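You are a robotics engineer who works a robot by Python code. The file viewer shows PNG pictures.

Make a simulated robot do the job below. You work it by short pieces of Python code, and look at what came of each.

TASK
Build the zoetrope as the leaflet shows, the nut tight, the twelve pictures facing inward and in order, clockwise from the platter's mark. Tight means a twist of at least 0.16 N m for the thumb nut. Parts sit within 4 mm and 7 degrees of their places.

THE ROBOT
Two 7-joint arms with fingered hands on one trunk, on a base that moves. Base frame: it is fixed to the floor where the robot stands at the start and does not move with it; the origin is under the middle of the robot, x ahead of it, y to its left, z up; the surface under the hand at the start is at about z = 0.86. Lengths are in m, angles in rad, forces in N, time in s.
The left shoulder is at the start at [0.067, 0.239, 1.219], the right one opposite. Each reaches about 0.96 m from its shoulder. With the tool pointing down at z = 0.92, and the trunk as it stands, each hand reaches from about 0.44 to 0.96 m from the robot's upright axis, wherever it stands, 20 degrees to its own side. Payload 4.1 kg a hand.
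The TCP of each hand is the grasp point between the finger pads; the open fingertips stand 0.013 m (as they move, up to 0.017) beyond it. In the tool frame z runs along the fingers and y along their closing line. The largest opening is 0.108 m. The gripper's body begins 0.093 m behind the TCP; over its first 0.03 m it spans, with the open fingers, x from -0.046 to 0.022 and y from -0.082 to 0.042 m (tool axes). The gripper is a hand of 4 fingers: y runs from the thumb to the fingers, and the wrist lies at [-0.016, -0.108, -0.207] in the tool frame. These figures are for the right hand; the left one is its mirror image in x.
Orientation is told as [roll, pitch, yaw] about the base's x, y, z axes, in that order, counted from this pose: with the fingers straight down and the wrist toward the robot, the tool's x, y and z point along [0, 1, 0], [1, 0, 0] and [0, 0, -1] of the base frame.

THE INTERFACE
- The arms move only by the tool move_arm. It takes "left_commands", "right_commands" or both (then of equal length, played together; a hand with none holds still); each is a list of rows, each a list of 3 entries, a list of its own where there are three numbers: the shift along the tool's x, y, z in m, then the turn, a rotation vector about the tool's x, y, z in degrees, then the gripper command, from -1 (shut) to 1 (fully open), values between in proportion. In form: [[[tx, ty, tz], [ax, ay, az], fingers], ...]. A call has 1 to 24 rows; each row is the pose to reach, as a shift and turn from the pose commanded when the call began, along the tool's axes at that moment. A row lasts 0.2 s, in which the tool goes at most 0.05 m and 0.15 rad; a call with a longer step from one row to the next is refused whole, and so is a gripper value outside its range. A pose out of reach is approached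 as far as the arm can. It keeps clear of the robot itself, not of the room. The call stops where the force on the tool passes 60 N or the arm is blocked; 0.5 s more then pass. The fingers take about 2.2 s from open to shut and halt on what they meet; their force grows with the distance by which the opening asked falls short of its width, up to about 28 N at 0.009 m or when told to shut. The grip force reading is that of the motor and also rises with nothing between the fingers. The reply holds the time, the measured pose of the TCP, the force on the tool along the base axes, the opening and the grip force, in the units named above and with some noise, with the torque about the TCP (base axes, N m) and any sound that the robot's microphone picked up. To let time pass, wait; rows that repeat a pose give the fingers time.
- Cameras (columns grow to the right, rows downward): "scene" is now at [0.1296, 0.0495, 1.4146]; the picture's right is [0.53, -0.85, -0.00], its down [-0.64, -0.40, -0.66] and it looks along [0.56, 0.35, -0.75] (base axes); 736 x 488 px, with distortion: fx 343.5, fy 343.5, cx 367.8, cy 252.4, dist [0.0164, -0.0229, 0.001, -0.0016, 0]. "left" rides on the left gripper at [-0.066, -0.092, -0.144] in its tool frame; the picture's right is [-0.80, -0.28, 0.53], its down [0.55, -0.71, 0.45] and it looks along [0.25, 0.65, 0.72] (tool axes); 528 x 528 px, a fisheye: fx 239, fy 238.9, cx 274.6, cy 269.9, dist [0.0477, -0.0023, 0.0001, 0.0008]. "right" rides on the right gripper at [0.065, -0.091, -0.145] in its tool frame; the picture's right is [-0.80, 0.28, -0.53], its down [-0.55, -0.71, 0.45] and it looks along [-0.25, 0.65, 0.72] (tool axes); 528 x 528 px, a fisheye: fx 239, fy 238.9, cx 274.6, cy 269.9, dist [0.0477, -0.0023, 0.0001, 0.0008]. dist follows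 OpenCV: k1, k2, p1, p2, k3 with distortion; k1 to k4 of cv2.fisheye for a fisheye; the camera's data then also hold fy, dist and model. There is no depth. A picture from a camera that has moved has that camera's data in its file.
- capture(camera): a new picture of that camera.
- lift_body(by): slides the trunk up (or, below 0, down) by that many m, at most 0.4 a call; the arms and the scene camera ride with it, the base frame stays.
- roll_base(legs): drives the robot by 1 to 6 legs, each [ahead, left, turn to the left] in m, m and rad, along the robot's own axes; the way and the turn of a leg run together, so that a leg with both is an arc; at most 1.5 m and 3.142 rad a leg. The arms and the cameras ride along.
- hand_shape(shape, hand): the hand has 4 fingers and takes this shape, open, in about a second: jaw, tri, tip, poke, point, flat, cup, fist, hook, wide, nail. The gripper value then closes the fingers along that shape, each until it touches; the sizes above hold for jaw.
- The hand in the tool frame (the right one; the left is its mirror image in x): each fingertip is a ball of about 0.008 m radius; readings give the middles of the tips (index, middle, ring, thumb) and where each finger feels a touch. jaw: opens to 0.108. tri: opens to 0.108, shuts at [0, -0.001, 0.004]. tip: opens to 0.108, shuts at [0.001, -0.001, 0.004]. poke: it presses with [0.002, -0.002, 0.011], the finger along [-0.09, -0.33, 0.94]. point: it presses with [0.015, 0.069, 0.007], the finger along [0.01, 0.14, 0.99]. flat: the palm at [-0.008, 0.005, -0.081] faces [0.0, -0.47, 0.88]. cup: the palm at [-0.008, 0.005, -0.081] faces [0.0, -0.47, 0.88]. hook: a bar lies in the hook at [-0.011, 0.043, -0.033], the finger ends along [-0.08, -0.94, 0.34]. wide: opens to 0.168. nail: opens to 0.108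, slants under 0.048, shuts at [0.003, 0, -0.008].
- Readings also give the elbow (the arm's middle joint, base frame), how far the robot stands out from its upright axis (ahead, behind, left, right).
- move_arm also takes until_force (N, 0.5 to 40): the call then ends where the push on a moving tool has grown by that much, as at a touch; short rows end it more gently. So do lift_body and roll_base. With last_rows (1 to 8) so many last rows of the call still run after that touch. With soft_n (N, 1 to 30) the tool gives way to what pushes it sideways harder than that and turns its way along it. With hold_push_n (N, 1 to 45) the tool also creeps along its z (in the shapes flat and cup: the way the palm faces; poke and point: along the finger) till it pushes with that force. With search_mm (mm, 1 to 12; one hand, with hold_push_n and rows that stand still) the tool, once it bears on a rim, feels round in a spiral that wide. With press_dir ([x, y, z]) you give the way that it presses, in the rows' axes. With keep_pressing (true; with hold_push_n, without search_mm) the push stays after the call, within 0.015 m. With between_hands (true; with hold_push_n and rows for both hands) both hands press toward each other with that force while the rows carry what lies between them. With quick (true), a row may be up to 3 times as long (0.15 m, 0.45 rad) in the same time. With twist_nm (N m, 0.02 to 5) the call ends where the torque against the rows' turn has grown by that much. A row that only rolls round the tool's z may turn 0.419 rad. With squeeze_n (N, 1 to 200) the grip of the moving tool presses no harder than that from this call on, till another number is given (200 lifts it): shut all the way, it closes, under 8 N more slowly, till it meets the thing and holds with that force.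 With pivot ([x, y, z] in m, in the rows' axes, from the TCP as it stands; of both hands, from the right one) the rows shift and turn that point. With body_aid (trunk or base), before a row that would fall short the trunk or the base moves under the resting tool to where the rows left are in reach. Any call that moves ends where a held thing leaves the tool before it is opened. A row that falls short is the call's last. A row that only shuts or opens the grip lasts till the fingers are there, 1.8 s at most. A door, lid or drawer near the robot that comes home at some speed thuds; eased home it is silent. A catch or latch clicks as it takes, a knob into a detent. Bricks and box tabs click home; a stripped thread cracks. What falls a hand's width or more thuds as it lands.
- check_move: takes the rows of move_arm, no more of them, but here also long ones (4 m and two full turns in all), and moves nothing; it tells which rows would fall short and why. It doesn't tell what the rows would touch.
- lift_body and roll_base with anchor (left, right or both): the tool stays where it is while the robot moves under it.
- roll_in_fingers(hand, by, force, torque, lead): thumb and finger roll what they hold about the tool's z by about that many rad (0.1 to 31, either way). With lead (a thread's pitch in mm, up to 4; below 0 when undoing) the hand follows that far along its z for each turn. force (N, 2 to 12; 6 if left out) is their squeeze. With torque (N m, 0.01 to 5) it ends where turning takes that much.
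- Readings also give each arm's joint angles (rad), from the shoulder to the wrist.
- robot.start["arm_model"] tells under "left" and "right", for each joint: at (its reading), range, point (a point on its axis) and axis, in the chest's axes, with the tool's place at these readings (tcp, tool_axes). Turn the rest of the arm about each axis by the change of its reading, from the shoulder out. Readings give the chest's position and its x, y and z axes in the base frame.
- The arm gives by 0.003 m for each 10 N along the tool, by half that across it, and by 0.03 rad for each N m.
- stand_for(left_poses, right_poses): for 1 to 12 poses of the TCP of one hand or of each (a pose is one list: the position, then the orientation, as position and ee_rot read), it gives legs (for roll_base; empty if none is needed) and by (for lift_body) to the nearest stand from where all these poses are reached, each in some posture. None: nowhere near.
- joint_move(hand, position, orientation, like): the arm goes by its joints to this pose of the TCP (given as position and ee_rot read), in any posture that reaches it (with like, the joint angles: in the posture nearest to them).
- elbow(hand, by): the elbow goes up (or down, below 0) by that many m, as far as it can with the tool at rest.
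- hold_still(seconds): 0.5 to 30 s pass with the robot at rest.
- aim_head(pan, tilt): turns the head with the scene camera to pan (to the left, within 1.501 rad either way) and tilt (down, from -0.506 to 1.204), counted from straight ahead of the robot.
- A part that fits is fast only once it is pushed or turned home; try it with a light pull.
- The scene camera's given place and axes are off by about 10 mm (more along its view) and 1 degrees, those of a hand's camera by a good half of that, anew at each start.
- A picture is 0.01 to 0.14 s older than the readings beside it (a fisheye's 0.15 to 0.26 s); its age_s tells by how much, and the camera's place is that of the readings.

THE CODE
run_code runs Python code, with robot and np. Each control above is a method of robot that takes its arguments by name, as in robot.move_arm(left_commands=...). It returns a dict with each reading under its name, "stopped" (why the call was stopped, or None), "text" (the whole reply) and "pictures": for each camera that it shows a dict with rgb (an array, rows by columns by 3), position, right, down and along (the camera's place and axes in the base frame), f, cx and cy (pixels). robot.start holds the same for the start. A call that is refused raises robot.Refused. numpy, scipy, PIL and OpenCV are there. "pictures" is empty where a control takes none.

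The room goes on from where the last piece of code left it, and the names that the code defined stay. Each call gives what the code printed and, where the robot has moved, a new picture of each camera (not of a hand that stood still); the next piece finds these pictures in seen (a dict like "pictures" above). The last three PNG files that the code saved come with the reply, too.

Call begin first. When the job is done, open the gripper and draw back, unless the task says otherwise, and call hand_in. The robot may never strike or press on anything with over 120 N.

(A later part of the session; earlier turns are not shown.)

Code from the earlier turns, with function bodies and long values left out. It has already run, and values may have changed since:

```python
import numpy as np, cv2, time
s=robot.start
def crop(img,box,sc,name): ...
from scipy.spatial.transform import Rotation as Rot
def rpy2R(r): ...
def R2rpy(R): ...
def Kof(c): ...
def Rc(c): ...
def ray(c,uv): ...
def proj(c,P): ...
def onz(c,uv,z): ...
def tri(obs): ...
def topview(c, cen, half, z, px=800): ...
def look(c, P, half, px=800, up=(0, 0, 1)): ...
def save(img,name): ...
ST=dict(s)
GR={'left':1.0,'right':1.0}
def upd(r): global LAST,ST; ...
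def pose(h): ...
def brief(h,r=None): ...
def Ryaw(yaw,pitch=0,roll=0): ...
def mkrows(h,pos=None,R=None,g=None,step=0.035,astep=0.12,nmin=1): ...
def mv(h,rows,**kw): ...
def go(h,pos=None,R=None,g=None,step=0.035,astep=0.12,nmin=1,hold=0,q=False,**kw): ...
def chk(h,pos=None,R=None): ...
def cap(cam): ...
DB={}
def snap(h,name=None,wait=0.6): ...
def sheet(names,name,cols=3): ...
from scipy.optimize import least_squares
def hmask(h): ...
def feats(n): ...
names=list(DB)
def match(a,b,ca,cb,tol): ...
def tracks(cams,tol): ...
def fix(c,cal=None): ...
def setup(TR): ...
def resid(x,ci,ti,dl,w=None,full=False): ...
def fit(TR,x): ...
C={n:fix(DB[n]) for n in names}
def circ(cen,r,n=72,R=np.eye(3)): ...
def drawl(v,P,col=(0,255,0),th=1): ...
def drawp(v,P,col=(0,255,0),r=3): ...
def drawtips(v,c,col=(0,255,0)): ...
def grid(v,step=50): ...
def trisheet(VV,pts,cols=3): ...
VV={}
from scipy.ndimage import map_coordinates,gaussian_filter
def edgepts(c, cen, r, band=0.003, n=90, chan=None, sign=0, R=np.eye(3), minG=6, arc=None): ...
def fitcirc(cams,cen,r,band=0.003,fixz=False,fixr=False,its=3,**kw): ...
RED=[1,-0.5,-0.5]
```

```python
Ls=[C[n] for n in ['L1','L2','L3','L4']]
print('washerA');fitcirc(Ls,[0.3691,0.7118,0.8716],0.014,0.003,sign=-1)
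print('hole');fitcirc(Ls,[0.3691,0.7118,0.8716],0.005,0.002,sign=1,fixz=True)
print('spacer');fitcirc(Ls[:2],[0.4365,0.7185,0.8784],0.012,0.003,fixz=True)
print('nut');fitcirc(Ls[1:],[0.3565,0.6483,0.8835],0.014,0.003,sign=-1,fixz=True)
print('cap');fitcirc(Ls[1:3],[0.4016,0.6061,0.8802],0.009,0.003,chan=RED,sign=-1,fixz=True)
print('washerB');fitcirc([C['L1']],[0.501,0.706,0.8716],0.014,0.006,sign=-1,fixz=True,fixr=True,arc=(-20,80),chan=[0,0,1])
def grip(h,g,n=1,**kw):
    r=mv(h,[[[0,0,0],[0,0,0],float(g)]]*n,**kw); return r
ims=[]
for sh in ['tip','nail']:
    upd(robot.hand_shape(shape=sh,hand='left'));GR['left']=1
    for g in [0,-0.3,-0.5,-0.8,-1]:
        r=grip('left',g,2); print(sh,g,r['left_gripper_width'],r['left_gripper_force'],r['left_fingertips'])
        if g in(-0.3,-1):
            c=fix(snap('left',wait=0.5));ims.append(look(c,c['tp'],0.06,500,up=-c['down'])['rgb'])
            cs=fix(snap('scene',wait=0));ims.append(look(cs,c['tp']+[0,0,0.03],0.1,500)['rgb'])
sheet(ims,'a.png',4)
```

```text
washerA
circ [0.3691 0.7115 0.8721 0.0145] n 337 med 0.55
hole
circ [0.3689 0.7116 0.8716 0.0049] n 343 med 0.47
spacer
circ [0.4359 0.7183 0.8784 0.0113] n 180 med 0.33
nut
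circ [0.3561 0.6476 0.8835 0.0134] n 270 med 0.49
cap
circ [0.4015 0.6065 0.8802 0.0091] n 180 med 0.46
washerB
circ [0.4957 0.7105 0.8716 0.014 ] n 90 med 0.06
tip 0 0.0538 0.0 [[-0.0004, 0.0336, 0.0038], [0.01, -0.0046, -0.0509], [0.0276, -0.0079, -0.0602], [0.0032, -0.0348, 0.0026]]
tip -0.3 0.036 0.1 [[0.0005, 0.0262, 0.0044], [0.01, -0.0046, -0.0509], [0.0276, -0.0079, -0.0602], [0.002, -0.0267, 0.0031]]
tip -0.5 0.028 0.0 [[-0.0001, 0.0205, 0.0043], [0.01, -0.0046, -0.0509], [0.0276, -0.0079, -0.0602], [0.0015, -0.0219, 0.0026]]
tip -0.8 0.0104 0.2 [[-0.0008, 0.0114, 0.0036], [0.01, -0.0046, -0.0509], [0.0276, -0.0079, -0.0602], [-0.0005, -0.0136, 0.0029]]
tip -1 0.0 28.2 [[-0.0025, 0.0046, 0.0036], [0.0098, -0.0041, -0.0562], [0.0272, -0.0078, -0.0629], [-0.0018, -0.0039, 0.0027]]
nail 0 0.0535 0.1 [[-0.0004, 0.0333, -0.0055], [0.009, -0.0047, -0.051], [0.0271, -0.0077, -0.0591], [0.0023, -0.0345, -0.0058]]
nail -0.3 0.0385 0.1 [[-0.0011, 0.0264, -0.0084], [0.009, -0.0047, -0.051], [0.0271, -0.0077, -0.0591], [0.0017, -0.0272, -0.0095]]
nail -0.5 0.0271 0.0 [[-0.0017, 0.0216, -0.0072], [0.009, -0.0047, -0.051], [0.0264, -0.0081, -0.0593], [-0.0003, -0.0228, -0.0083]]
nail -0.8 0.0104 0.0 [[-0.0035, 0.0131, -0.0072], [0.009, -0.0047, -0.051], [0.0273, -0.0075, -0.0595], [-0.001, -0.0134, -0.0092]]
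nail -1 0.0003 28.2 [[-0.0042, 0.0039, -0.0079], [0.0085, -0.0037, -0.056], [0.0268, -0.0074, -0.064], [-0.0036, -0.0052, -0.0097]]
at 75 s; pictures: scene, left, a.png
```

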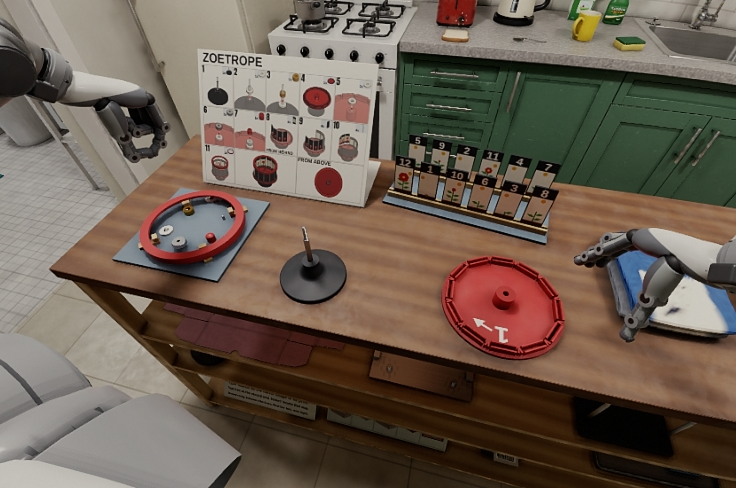

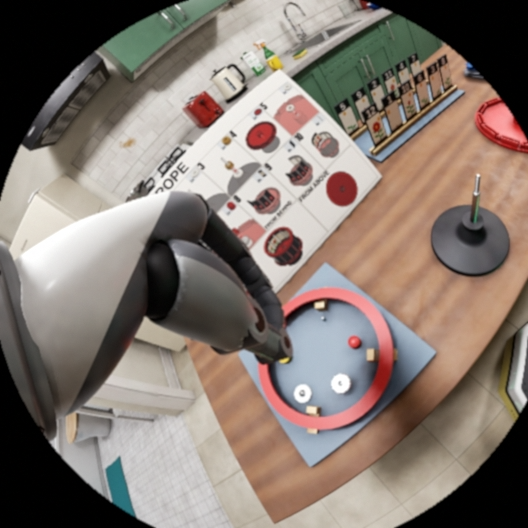

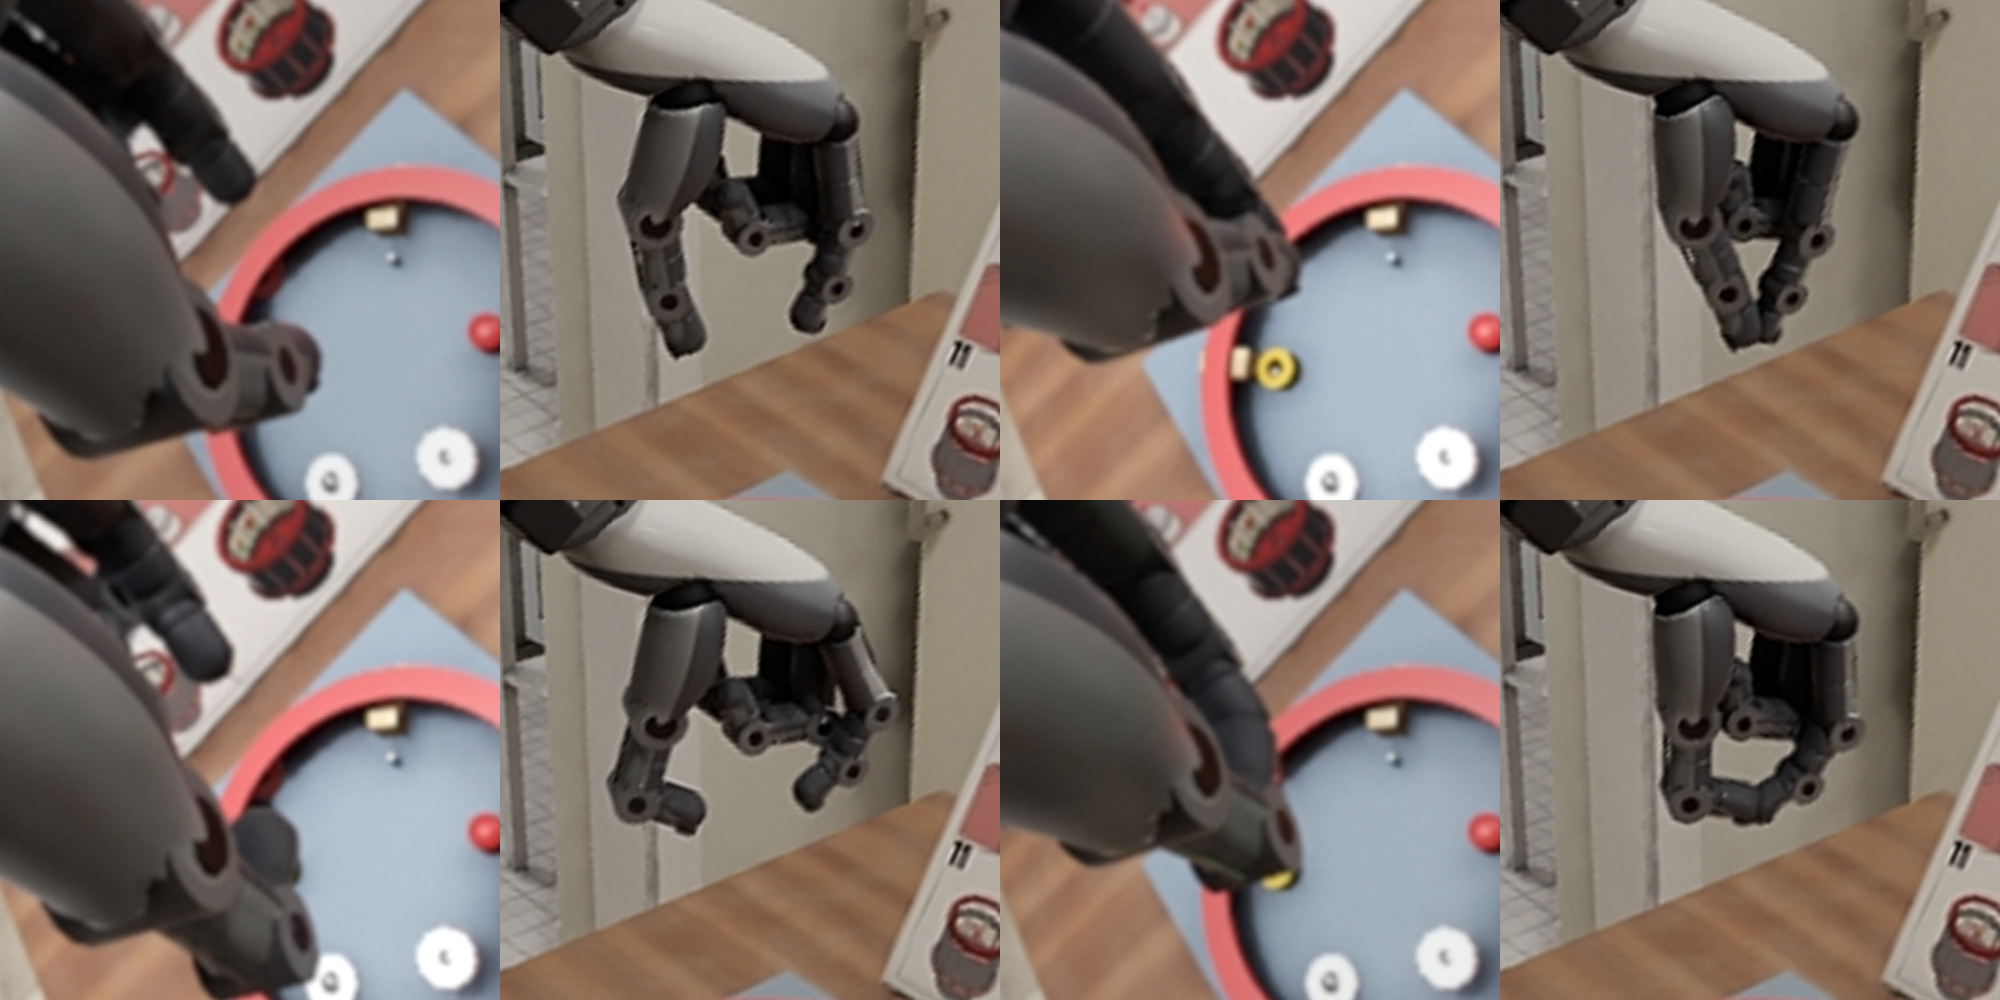

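```python
Rs=[C[n] for n in ['R1','R2','R4','R8']]
VV={n:look(C[n],[0.565,0.02,0.875],0.13,600,up=(0.6,0,1)) for n in ['R1','R2','R4','R8']}
sheet([VV[n]['rgb'] for n in VV],'b.png',2)
t=topview(C['S0'],[0.6,0.3],0.55,0.86,1100)
for v in np.arange(0.1,1.15,0.1):
    y=int((1.15-v)*1000);cv2.line(t,(0,y),(1100,y),(255,255,0),1);cv2.putText(t,'%.1f'%v,(2,y-2),0,0.5,(255,255,0),1)
for v in np.arange(-0.2,0.85,0.1):
    y=int((0.85-v)*1000);cv2.line(t,(y,0),(y,1100),(255,255,0),1);cv2.putText(t,'%.1f'%v,(y+2,14),0,0.5,(255,255,0),1)
save(t,'a.png')
```

```text
at 75 s; pictures: b.png, a.png
```

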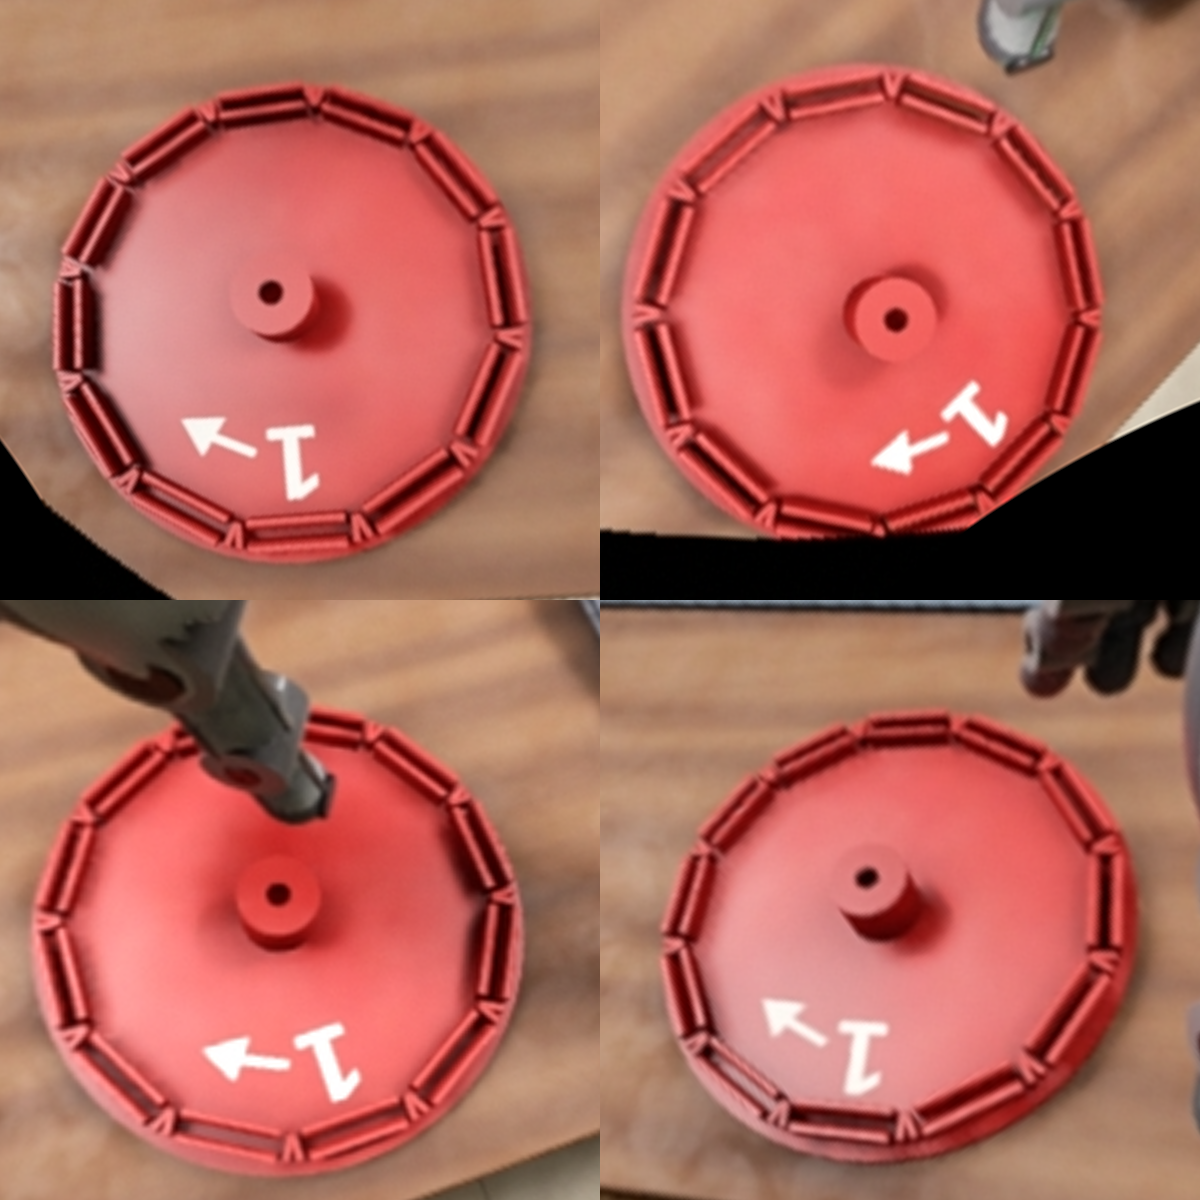

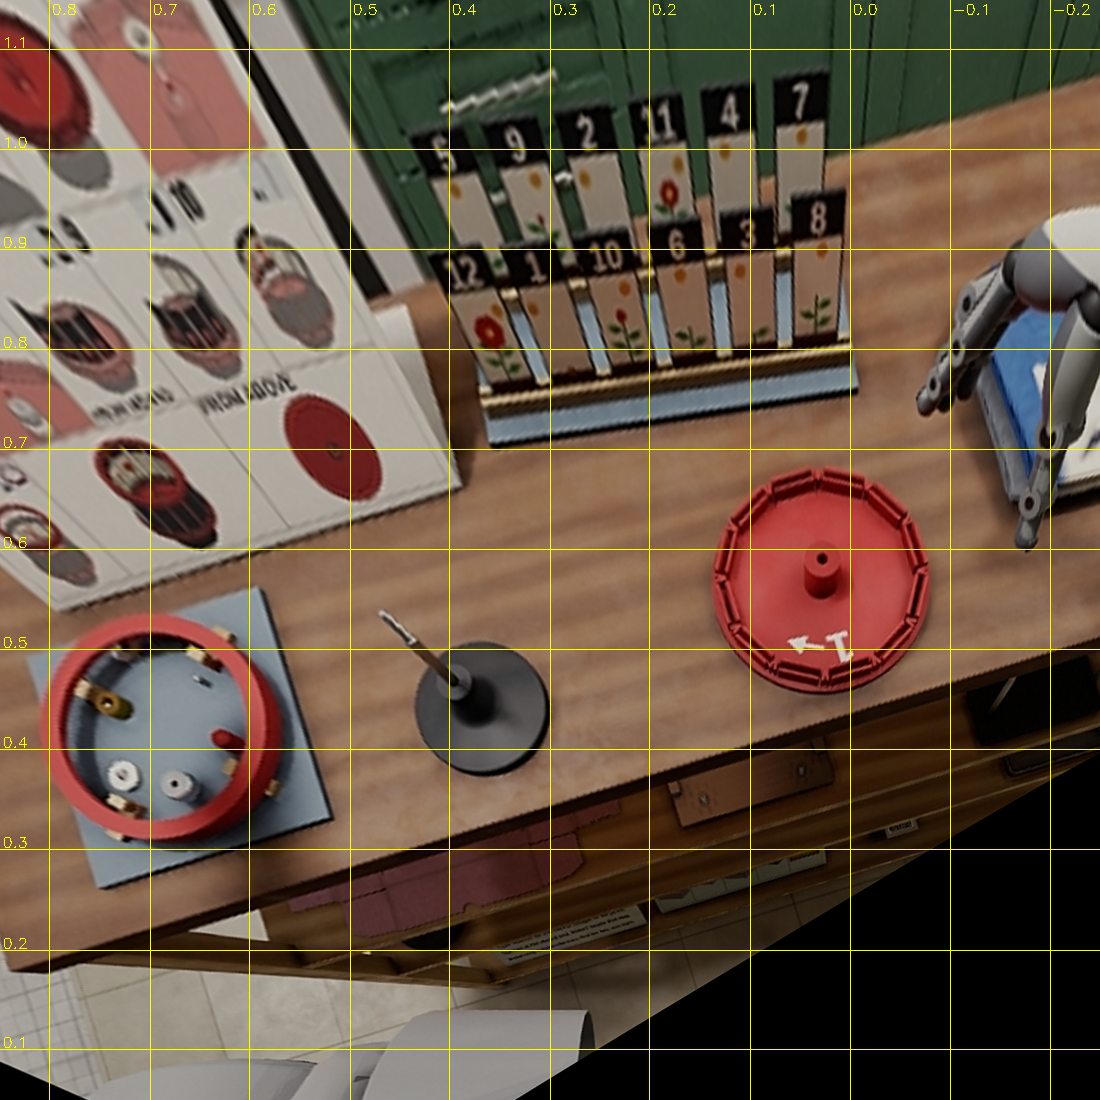

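```python
ims=[]
for n in ['R5','L7']:
    v=look(C[n],[0.40,0.60,0.88],0.08,700)
    for z,col in [(0.891,(0,255,0)),(0.875,(0,255,255))]: drawl(v,circ([0.4072,0.6602,z],0.1064),col)
    ims.append(v['rgb'])
sheet(ims,'a.png',2)
print('mat');print(tri([(C['R5'],(573-528,751-528)),(C['L3'],(520,274)),(C['L6'],(460,913-528))]))
print('hub');trisheet(VV,[(271,292),(896,320),(278,893),(866,877)],2)
xp=fitcirc(Rs,[0.566,0.028,0.866],0.105,0.005,chan=RED,sign=-1)
upd(robot.hand_shape(shape='tri',hand='left'));GR['left']=1
for g in [-0.2,-0.65]:
    r=grip('left',g,2); print(g,r['left_gripper_width'],r['left_fingertips'])
```

```text
mat
(array([0.331 , 0.5157, 0.8655]), [array([0.2, 0.5]), array([1.2, 0.5]), array([-1.4, -0.5])])
hub
[0.562  0.029  0.8947] [[-0.6, 0.9], [-0.2, -0.3], [0.4, -1.8], [-0.3, 1.1]]
circ [0.562  0.029  0.8676 0.1079] n 309 med 0.52
-0.2 0.044 [[-0.0092, 0.029, 0.0039], [0.0101, 0.0292, 0.0032], [0.0267, -0.0076, -0.0591], [0.0024, -0.0291, 0.0028]]
-0.65 0.0168 [[-0.0092, 0.016, 0.0038], [0.0098, 0.0159, 0.0044], [0.0267, -0.0083, -0.0597], [-0.0002, -0.0162, 0.0028]]
at 80 s; pictures: scene, left, a.png
```

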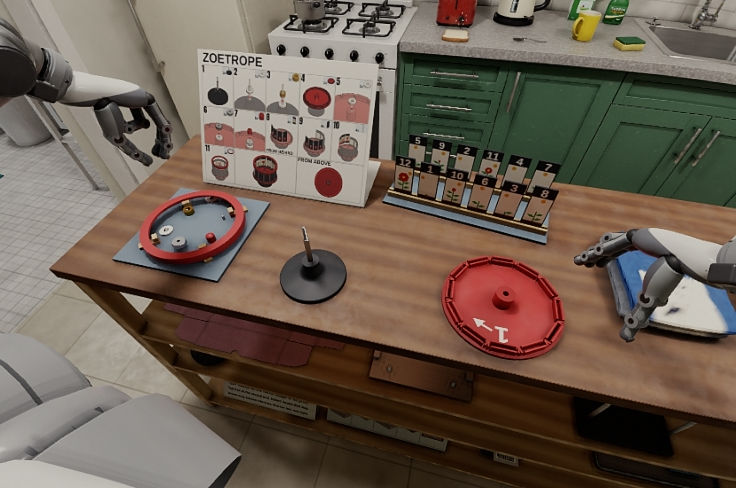

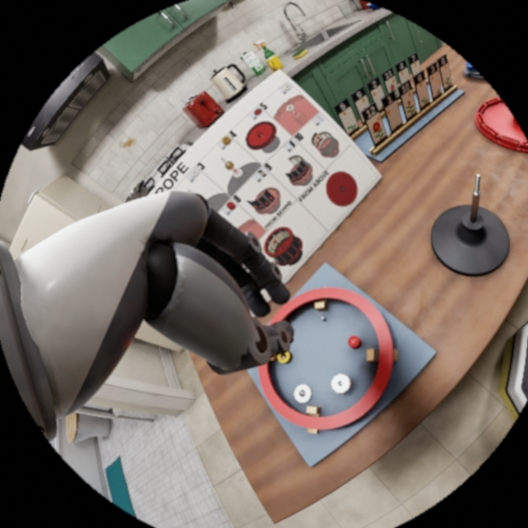

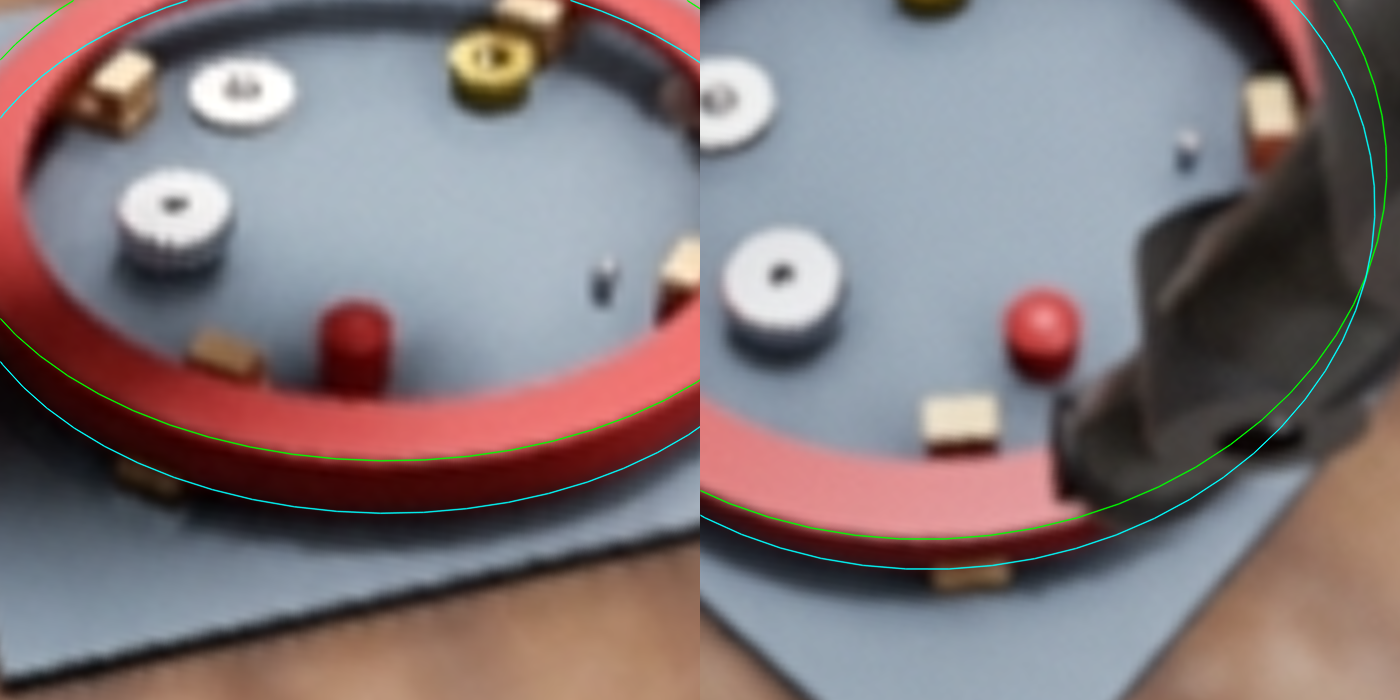

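```python
def settle(t=0.5): return upd(robot.hold_still(seconds=t))
def fine(h,pos,R,its=2,tol=0.0004,**kw):
    for i in range(its):
        settle(); p,Ra=pose(h)
        if np.linalg.norm(p-pos)<tol and np.linalg.norm(Rot.from_matrix(Ra.T@R).as_rotvec())<0.004: break
        go(h,pos,R,q=True,**kw)
    else: settle()
    brief(h)
def u2(deg): return np.array([np.cos(np.radians(deg)),np.sin(np.radians(deg)),0])
Z=np.array([0,0,1.])
RC=np.array([0.4072,0.6602,0.891])
gp=RC+0.0975*u2(3); gp[2]=0.8865
go('left',gp+0.10*Z,Ryaw(3),g=-0.2)
go('left',gp+0.03*Z,Ryaw(3),step=0.02)
fine('left',gp+0.03*Z,Ryaw(3))
c=fix(snap('left',wait=0));v=look(c,gp,0.06,700,up=-c['down'])
drawl(v,circ(RC,0.1064));drawl(v,circ(RC,0.088))
for t in c['tips'][[0,1,3]]:
    P=c['tp']+c['tR']@t;drawl(v,[P,P-0.03*Z],(0,255,255));drawl(v,circ(P-0.03*Z,0.008),(0,255,255))
save(v,'a.png')
```

```text
left t 81.3 p [0.5069, 0.6651, 0.9859] rpy [-0.2  0.2  2.9] F [-0.9, 0.2, 0.3] T [0.01, -0.02, -0.04] w 0.0404 gf 0.1 stop None
left t 82.5 p [0.5045, 0.6659, 0.9177] rpy [-0.1  0.   2.9] F [-0.7, 0.5, 0.5] T [-0.03, -0.03, 0.02] w 0.0404 gf 0.0 stop None
left t 85.2 p [0.5051, 0.6634, 0.9166] rpy [ 0.2 -0.4  3.4] F [-0.2, -0.3, -0.1] T [-0.03, 0.0, 0.02] w 0.0404 gf 0.1 stop None
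at 85 s; pictures: scene, left, a.png
```

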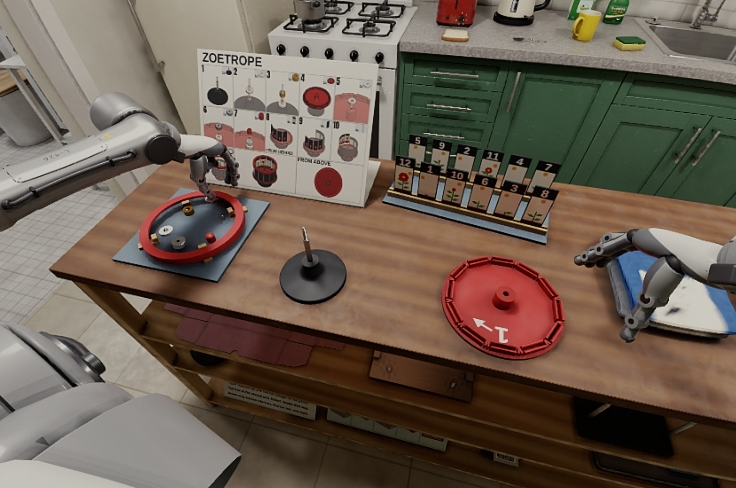

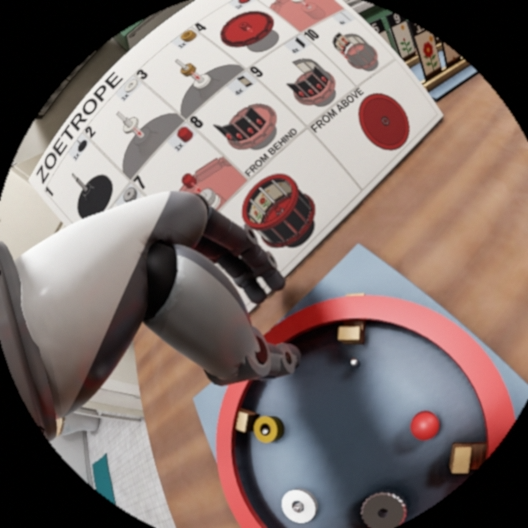

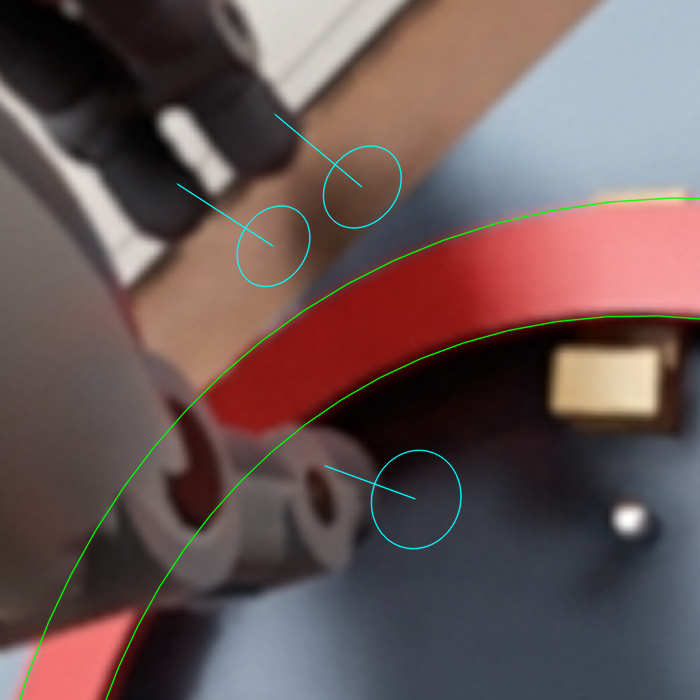

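```python
def rel(h,d=(0,0,0),rv=(0,0,0),g=None,n=1,hold=0,**kw):
    # base-frame shift d (m) and base-frame rotation vector rv (deg)
    p0,Ra=pose(h); dt=Ra.T@np.array(d,float); rt=Ra.T@np.array(rv,float); g=GR[h] if g is None else g
    n=int(max(n,np.ceil(np.linalg.norm(dt)/0.04),np.ceil(np.linalg.norm(rt)/8)))
    rows=[[(dt*(i+1)/n).tolist(),(rt*(i+1)/n).tolist(),float(g)] for i in range(n)]
    return mv(h,rows+[rows[-1]]*hold,**kw)
p00=pose('left')[0]; cum=np.zeros(3)
for d in [(0,1,0)]*4+[(0,-1,0)]*4+[(1,0,0)]*3+[(-1,0,0)]*3+[(0,0,1)]*2+[(0,0,-1)]*2:
    r=rel('left',np.array(d)*0.001);a=(pose('left')[0]-p00)*1000;settle();cum+=d
    print(cum,a.round(1),((pose('left')[0]-p00)*1000).round(1),np.degrees(ST['left_ee_rot']).round(2),ST['left_joint angles'])
```

```text
[0. 1. 0.] [ 0.3  0.5 -0.3] [ 0.2  0.5 -0.4] [ 0.17 -0.4   3.38] [-0.246, 1.374, 0.133, 1.789, 1.225, -0.866, 0.23]
[0. 2. 0.] [0.  2.6 0.5] [0.  2.7 0.5] [ 0.17 -0.4   3.38] [-0.246, 1.375, 0.136, 1.785, 1.23, -0.866, 0.227]
[0. 3. 0.] [-1.6  4.6 -0.6] [-2.1  4.6 -0.3] [ 0.17 -0.4   3.38] [-0.25, 1.375, 0.138, 1.784, 1.234, -0.866, 0.222]
[0. 4. 0.] [-3.2  5.5 -2.1] [-3.1  5.4 -2.1] [ 0.17 -0.4   3.38] [-0.248, 1.375, 0.138, 1.778, 1.237, -0.864, 0.216]
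[0. 3. 0.] [-3.1  4.3  0.3] [-3.1  4.4  0.3] [ 0.17 -0.4   3.38] [-0.25, 1.375, 0.138, 1.782, 1.236, -0.864, 0.22]
[0. 2. 0.] [-3.   3.9 -0.8] [-3.   3.8 -0.9] [ 0.17 -0.4   3.38] [-0.25, 1.375, 0.138, 1.785, 1.232, -0.864, 0.223]
[0. 1. 0.] [-1.5  2.8 -0.8] [-1.5  2.8 -0.8] [ 0.17 -0.4   3.38] [-0.251, 1.375, 0.138, 1.789, 1.23, -0.866, 0.227]
[0. 0. 0.] [-1.6  0.3  0.2] [-1.6  0.3  0.2] [ 0.17 -0.4   3.38] [-0.251, 1.374, 0.136, 1.792, 1.225, -0.866, 0.232]
[1. 0. 0.] [-1.3 -0.2 -0.2] [-1.9  0.9 -0.7] [ 0.17 -0.4   3.38] [-0.246, 1.374, 0.133, 1.789, 1.225, -0.866, 0.232]
[2. 0. 0.] [-0.9  0.  -0.9] [-0.9  0.  -0.9] [ 0.17 -0.4   3.38] [-0.243, 1.374, 0.131, 1.789, 1.223, -0.867, 0.232]
[3. 0. 0.] [0.6 0.5 0.1] [0.6 0.5 0.2] [ 0.17 -0.4   3.38] [-0.237, 1.375, 0.129, 1.787, 1.225, -0.869, 0.234]
[2. 0. 0.] [ 0.1  0.5 -0.4] [ 0.1  0.4 -0.4] [ 0.17 -0.4   3.38] [-0.241, 1.374, 0.129, 1.789, 1.223, -0.867, 0.234]
[1. 0. 0.] [-0.8  1.7 -1.2] [-0.8  1.7 -1.2] [ 0.17 -0.4   3.38] [-0.243, 1.374, 0.131, 1.789, 1.223, -0.867, 0.234]
[0. 0. 0.] [-1.4  0.  -1.4] [-1.5 -0.1 -1.2] [ 0.17 -0.4   3.38] [-0.248, 1.374, 0.134, 1.792, 1.223, -0.866, 0.234]
[0. 0. 1.] [-2.6  1.   0.7] [-3.   1.   0.2] [ 0.17 -0.4   3.38] [-0.25, 1.375, 0.136, 1.792, 1.225, -0.867, 0.232]
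[0. 0. 2.] [-3.1  1.4  1.2] [-3.1  1.4  1.2] [ 0.17 -0.4   3.38] [-0.251, 1.375, 0.14, 1.792, 1.229, -0.867, 0.232]
[0. 0. 1.] [-2.3  1.6 -0.2] [-2.3  1.7 -0.3] [ 0.17 -0.4   3.38] [-0.248, 1.375, 0.138, 1.789, 1.229, -0.867, 0.23]
[0. 0. 0.] [-1.3  0.  -1.1] [-1.3  0.  -1. ] [ 0.17 -0.4   3.38] [-0.248, 1.374, 0.134, 1.791, 1.223, -0.866, 0.234]
at 103 s; pictures: scene
```

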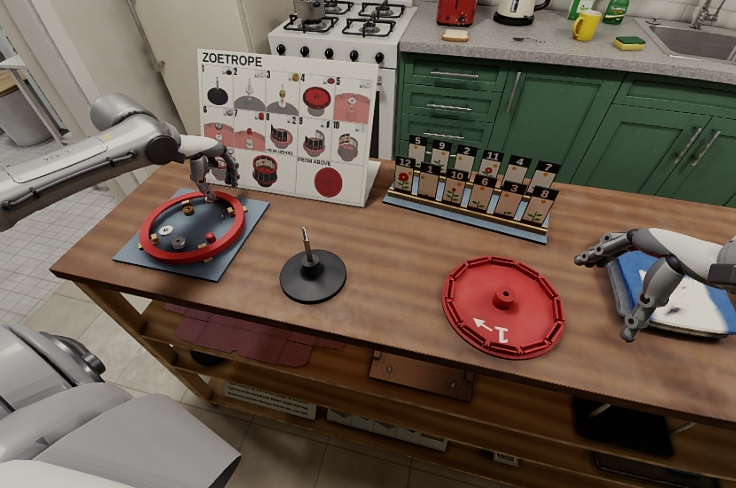

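```python
ref=fix(snap('left'));TV=lambda c:cv2.cvtColor(topview(dict(ref,rgb=c['rgb']),[0.46,0.61],0.05,0.878,400),cv2.COLOR_RGB2GRAY).astype(np.float32)
t0=TV(ref);p00=pose('left')[0]; cum=np.zeros(3)
def shift(a,b):
    W=np.eye(2,3,dtype=np.float32)
    _,W=cv2.findTransformECC(a,b,W,cv2.MOTION_AFFINE,(3,200,1e-7),None,5)
    s=W@np.array([199.5,199.5,1])-199.5
    return np.array([s[1],s[0]])*0.25,(np.sqrt(np.linalg.det(W[:,:2]))-1)
for d in [(0,1,0)]*3+[(0,-1,0)]*3+[(1,0,0)]*3+[(-1,0,0)]*3:
    r=rel('left',np.array(d)*0.001);c=snap('left');cum+=d
    s_,k=shift(t0,TV(c))
    print(cum,'read',((pose('left')[0]-p00)*1000).round(1),'img',s_.round(2),'dz',round(-k*175,2))
```

```text
[0. 1. 0.] read [-0.9  2.4 -0.5] img [-0.11  1.29] dz -0.14
[0. 2. 0.] read [-0.9  3.1  0. ] img [-0.45  2.49] dz -1.38
[0. 3. 0.] read [-0.6  3.6  0.5] img [0.04 2.96] dz -1.16
[0. 2. 0.] read [0.4 3.8 0.9] img [0.05 2.12] dz -0.09
[0. 1. 0.] read [-0.3  3.8 -0.1] img [-0.54  2.05] dz -0.48
[0. 0. 0.] read [-0.8  1.   0.3] img [-0.11  0.31] dz -0.28
[1. 0. 0.] read [-0.4  1.5  0.8] img [0.36 0.81] dz 0.2
[2. 0. 0.] read [ 1.4  1.4 -0.3] img [1.08 0.39] dz 0.03
[3. 0. 0.] read [ 2.7  1.2 -0.1] img [2.03 0.08] dz 0.95
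[2. 0. 0.] read [ 2.7  1.2 -0.1] img [2.01 0.05] dz 0.89
[1. 0. 0.] read [ 1.1 -0.1  0.3] img [ 1.   -0.11] dz 0.39
[0. 0. 0.] read [0.9 0.6 0.6] img [-0.23 -0.21] dz 0.05
at 116 s; pictures: scene
```

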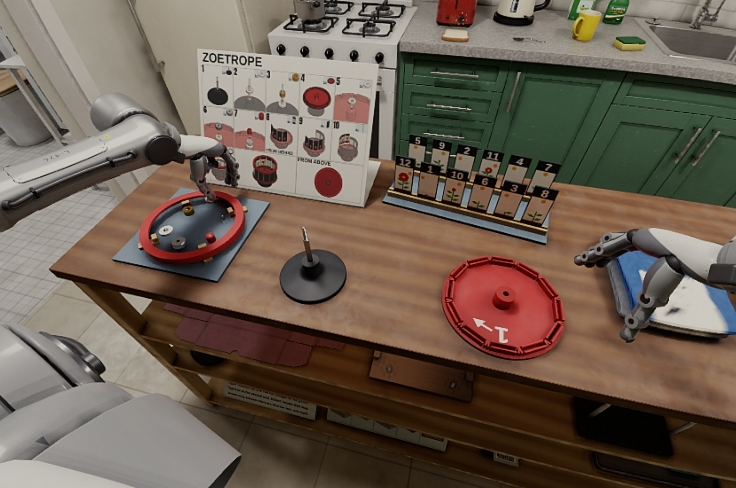

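```python
for n in names[:-1]:
    c=DB[n]; M=c['tR'].T@Rc(c)
    if n in('L0','R0'): M0=M
    print(n,(c['tR'].T@(c['position']-c['tp'])*1000).round(1),np.degrees(Rot.from_matrix(M0.T@M).as_rotvec()).round(2))
AM=s['arm_model']
def fk(h,st=None):
    st=st or ST; m=AM[h]; q=np.array(st[h+'_joint angles'])-np.array(m['at']); T=np.eye(4)
    for a,p,x in zip(m['axis'],m['point'],q):
        a=np.array(a);R=Rot.from_rotvec(a/np.linalg.norm(a)*x).as_matrix();E=np.eye(4);E[:3,:3]=R;E[:3,3]=np.array(p)-R@p;T=T@E
    A=np.array(st['chest axes']).T
    return np.array(st['chest position'])+A@(T[:3,:3]@m['tcp']+T[:3,3]),A@T[:3,:3]@np.array(m['tool_axes']).T
p,R=fk('left');print(p,np.degrees(R2rpy(R)),pose('left')[0],np.degrees(ST['left_ee_rot']))
```

```text
L0 [ -64.6  -91.4 -145.1] [0. 0. 0.]
L1 [ -66.1  -90.8 -144.7] [0.07 0.1  0.16]
L2 [ -65.5  -92.2 -145.5] [-0.1   0.05  0.23]
L3 [ -64.7  -91.3 -145.5] [0.03 0.11 0.16]
L4 [ -66.4  -90.9 -144.5] [-0.01  0.01  0.11]
L5 [ -65.2  -91.1 -144.5] [0.06 0.08 0.08]
L6 [ -65.5  -91.8 -141.5] [ 0.02 -0.02  0.07]
L7 [ -66.6  -91.4 -145.2] [ 0.   -0.09  0.09]
L8 [ -66.1  -92.7 -144.5] [-0.09  0.04  0.35]
L9 [ -64.1  -91.3 -143.8] [0.02 0.09 0.17]
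R0 [  65.2  -92.  -144.1] [0. 0. 0.]
R1 [  65.3  -91.5 -146.7] [ 0.16 -0.06 -0.05]
R2 [  66.5  -91.7 -143.4] [ 0.11 -0.05 -0.18]
R3 [  67.1  -91.1 -145. ] [0.15 0.05 0.  ]
R4 [  67.3  -91.  -144.8] [ 0.27 -0.16 -0.1 ]
R5 [  63.2  -90.6 -145.3] [ 0.08 -0.17 -0.08]
R6 [  65.6  -93.3 -144.4] [ 0.25 -0.08  0.01]
R7 [  65.4  -91.3 -144.2] [ 0.03 -0.13 -0.01]
R8 [  64.7  -91.4 -146.1] [ 0.35 -0.05 -0.04]
[0.5006 0.6626 0.9194] [ 0.2488 -0.7017  3.4368] [0.5047 0.6641 0.9162] [ 0.1719 -0.4011  3.3805]
at 116 s; pictures: none, as the robot has not moved
```

```python
MNT={'left':np.array([-0.0657,-0.0916,-0.1443]),'right':np.array([0.0654,-0.0913,-0.1449])}
MR={h:Rot.from_matrix([DB[n]['tR'].T@Rc(DB[n]) for n in names if DB[n]['hand']==h]).mean().as_matrix() for h in MNT}
def meas(h): return np.array(ST[h+'_position'],float),rpy2R(ST[h+'_ee_rot'])
CMD={h:meas(h) for h in MNT}
def pose(h): return CMD[h][0].copy(),CMD[h][1].copy()
def blend(h,p,R,k):
    p0,Ra=CMD[h]; CMD[h]=(p0+k*(p-p0),Ra@Rot.from_rotvec(k*Rot.from_matrix(Ra.T@R).as_rotvec()).as_matrix())
def resync(h): CMD[h]=meas(h)
def after(h,rows,r,kw):
    p0,Ra=CMD[h]; t,rv,g=rows[-1]; GR[h]=g; dR=Rot.from_rotvec(np.radians(rv)).as_matrix(); pv=np.array(kw.get('pivot',[0,0,0]),float)
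    CMD[h]=(p0+Ra@(np.array(t)+pv-dR@pv),Ra@dR); p,R=meas(h)
    big=np.linalg.norm(p-CMD[h][0])>0.005 or np.linalg.norm(Rot.from_matrix(R.T@CMD[h][1]).as_rotvec())>0.03
    if r['stopped'] or big or 'hold_push_n' in kw or 'soft_n' in kw:
        if big and not r['stopped'] and 'hold_push_n' not in kw: print('!! off by',(p-CMD[h][0]).round(4),np.degrees(Rot.from_matrix(R@CMD[h][1].T).as_rotvec()).round(1))
        resync(h)
    elif np.linalg.norm(t)>0.008 and np.linalg.norm(r[h+'_contact_force'])<3: blend(h,p,R,0.25)
def mv(h,rows,**kw):
    r=upd(robot.move_arm(**{h+'_commands':rows},**kw)); after(h,rows,r,kw); return r
def snap(h,name=None,wait=0.5):
    if wait: settle(wait)
    c=dict(robot.capture(camera=h)['pictures'][h]); c['hand']=h
    if h!='scene':
        c['tR']=Rc(c)@MR[h].T; c['tp']=c['position']-c['tR']@MNT[h]; c['tips']=np.array(ST[h+'_fingertips']); c['cmd']=pose(h)
    if name: DB[name]=c
    return fix(c)
def extra(r):
    for k,v in r.items():
        if k not in KEYS0: print('  ',k,':',v)
KEYS0=set(s.keys())|{"left joints allow a turn about the tool's z of","right joints allow a turn about the tool's z of"}
c=snap('left');print(c['tp'],pose('left')[0]); blend('left',c['tp'],c['tR'],0.5)
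r=go('left',gp,Ryaw(3),step=0.006,until_force=5);extra(r)
r=grip('left',-1,3,squeeze_n=20);brief('left');extra(r);print(r['left_fingertips'])
```

```text
[0.503  0.6647 0.9159] [0.5047 0.6641 0.9162]
left t 118.4 p [0.5033, 0.667, 0.8854] rpy [0.2 0.  2.9] F [0.8, -0.7, -0.2] T [0.0, 0.0, 0.02] w 0.0404 gf 0.0 stop None
left t 120.7 p [0.5033, 0.6671, 0.8852] rpy [0.2 0.1 3.1] F [-1.2, -0.4, -0.6] T [0.01, -0.01, 0.0] w 0.0051 gf 19.9 stop None
   left_mean force : [0.02, 0.25, 0.12]
   left_touch : [[-0.0107, 0.0145, -0.0167], None, None, [-0.0022, -0.003, -0.0249]]
   right_mean force : [0.11, -0.04, 0.0]
[[-0.0093, 0.0101, 0.0033], [0.0099, 0.0034, 0.0001], [0.0268, -0.0062, -0.0685], [-0.0023, 0.0018, -0.0012]]
at 121 s; pictures: scene, left
```

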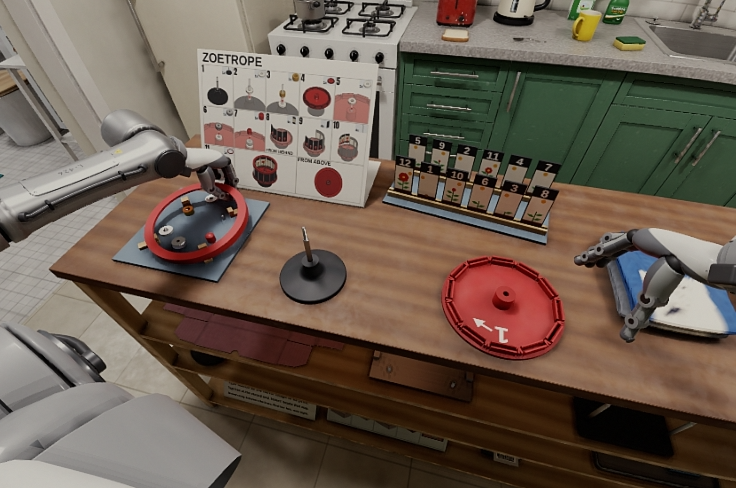

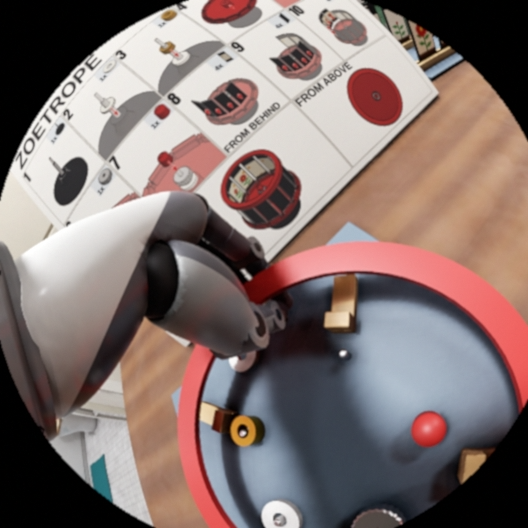

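```python
chk('right',[0.56,0.45,0.98],Ryaw(45,-35))
go('right',[0.55,0.10,1.08],Ryaw(35,-10))
go('right',[0.56,0.40,1.06],Ryaw(42,-30))
c=snap('right','Rr1');cl=snap('left',wait=0)
sheet([look(c,[0.46,0.665,0.89],0.09,800)['rgb'],look(cl,[0.49,0.65,0.89],0.06,800)['rgb']],'a.png',2)
```

```text
every row is in reach
right fingertips at the last pose, as now bent (base frame): [[0.591, 0.497, 1.015], [0.605, 0.484, 1.016], [0.616, 0.47, 1.019], [0.531, 0.414, 0.947]]
right t 123.2 p [0.5513, 0.1048, 1.0801] rpy [  0.1 -10.   35.3] F [0.5, -0.5, -0.6] T [0.02, 0.01, -0.03] w 0.1079 gf 0.1 stop None
right t 125.6 p [0.5603, 0.4031, 1.0636] rpy [  0.2 -30.1  42.1] F [-1.1, -1.0, 0.7] T [0.02, 0.04, 0.01] w 0.1079 gf 0.0 stop None
at 126 s; pictures: scene, right, left, a.png
```

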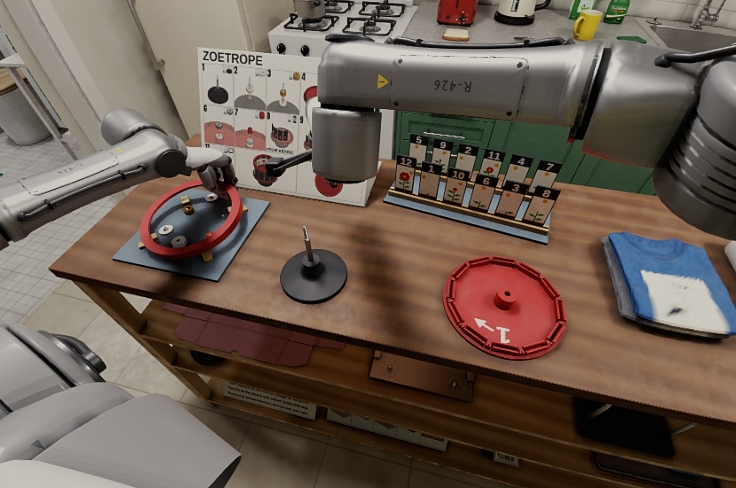

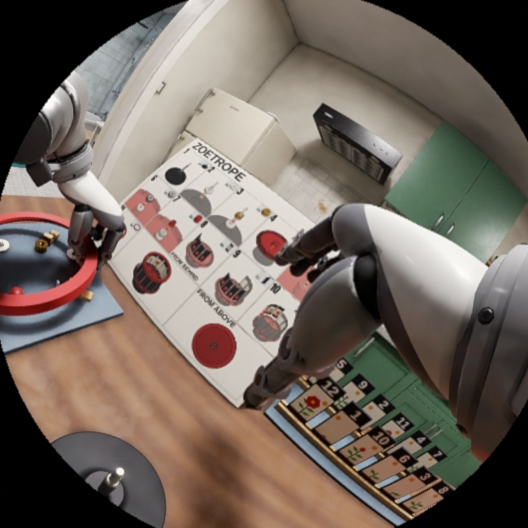

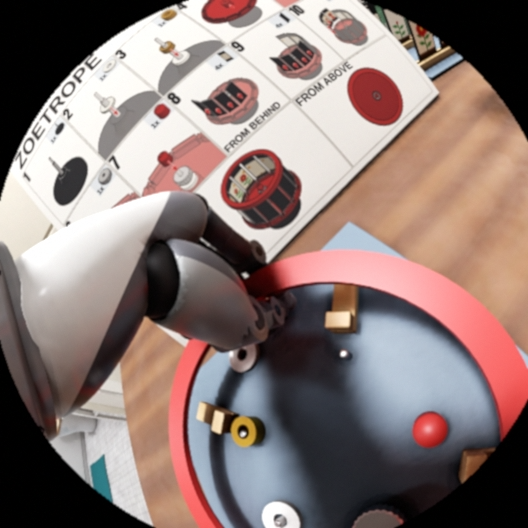

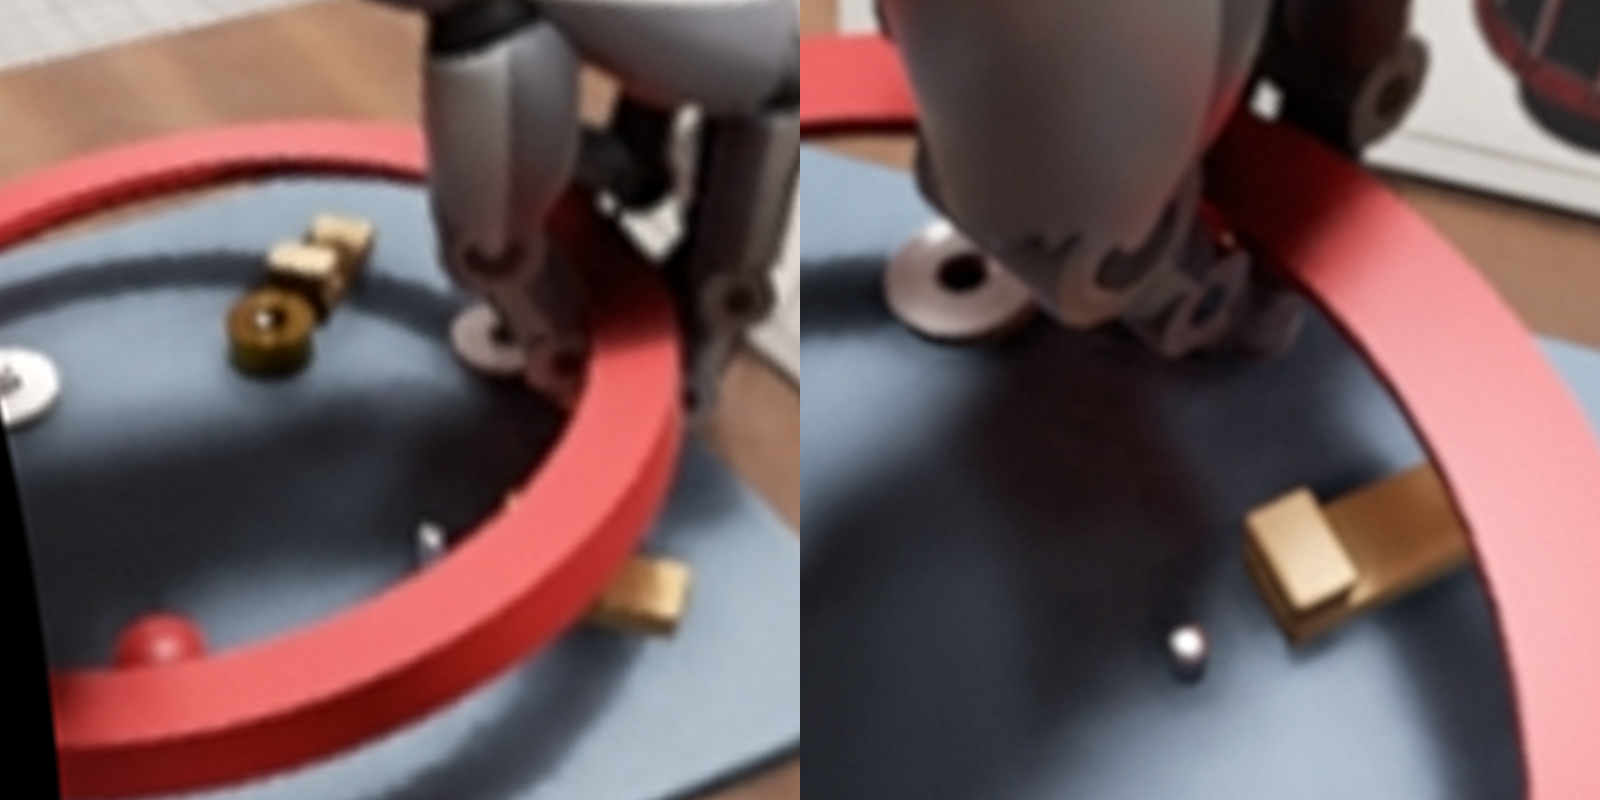

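```python
go('right',[0.55,0.12,1.08],Ryaw(55,-10))
r=settle();brief('left');extra(r);print(r['left_fingertips'])
r=rel('left',[0,0,0.02],n=5,hold=2);brief('left');extra(r);print(r['left_fingertips'])
c=snap('right');cl=snap('left',wait=0);cs=snap('scene',wait=0)
sheet([look(c,[0.41,0.665,0.89],0.15,700)['rgb'],look(cs,[0.41,0.665,0.89],0.15,700)['rgb']],'a.png',2)
```

```text
right t 128.4 p [0.5495, 0.1212, 1.0835] rpy [ -0.1 -10.1  54.8] F [0.0, 0.2, 0.4] T [-0.02, -0.03, 0.0] w 0.1079 gf 0.1 stop None
left t 128.9 p [0.5047, 0.6656, 0.8858] rpy [ 0.2 -0.1  3. ] F [1.0, -0.4, -0.1] T [0.02, 0.03, -0.02] w 0.0001 gf 19.7 stop None
   left_mean force : [0.55, -0.22, 0.1]
   left_touch : [[-0.0123, 0.0137, -0.0226], [0.0105, 0.0146, -0.0201], [0.0274, 0.009, -0.0344], [-0.0024, -0.0035, -0.0301]]
   right_mean force : [-0.17, -0.12, -0.19]
[[-0.0117, 0.0091, 0.005], [0.0105, -0.0028, 0.0009], [0.0269, -0.0049, -0.0708], [-0.0041, 0.0054, -0.0013]]
left t 130.8 p [0.5043, 0.666, 0.9079] rpy [ 0.2 -0.1  3. ] F [0.3, 0.0, -0.5] T [-0.02, -0.02, -0.02] w 0.0001 gf 12.1 stop None
   left_mean force : [-0.07, 0.07, -0.18]
   left_touch : [[-0.0129, 0.0123, -0.0304], [0.011, 0.0156, -0.0222], [0.0272, 0.0139, -0.0326], [-0.0025, -0.0023, -0.0356]]
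   right_mean force : [0.1, -0.04, -0.1]
[[-0.0137, 0.0034, 0.0033], [0.0104, -0.0017, -0.0004], [0.0269, -0.0049, -0.0708], [-0.0037, 0.008, -0.0016]]
at 131 s; pictures: scene, right, left, a.png
```

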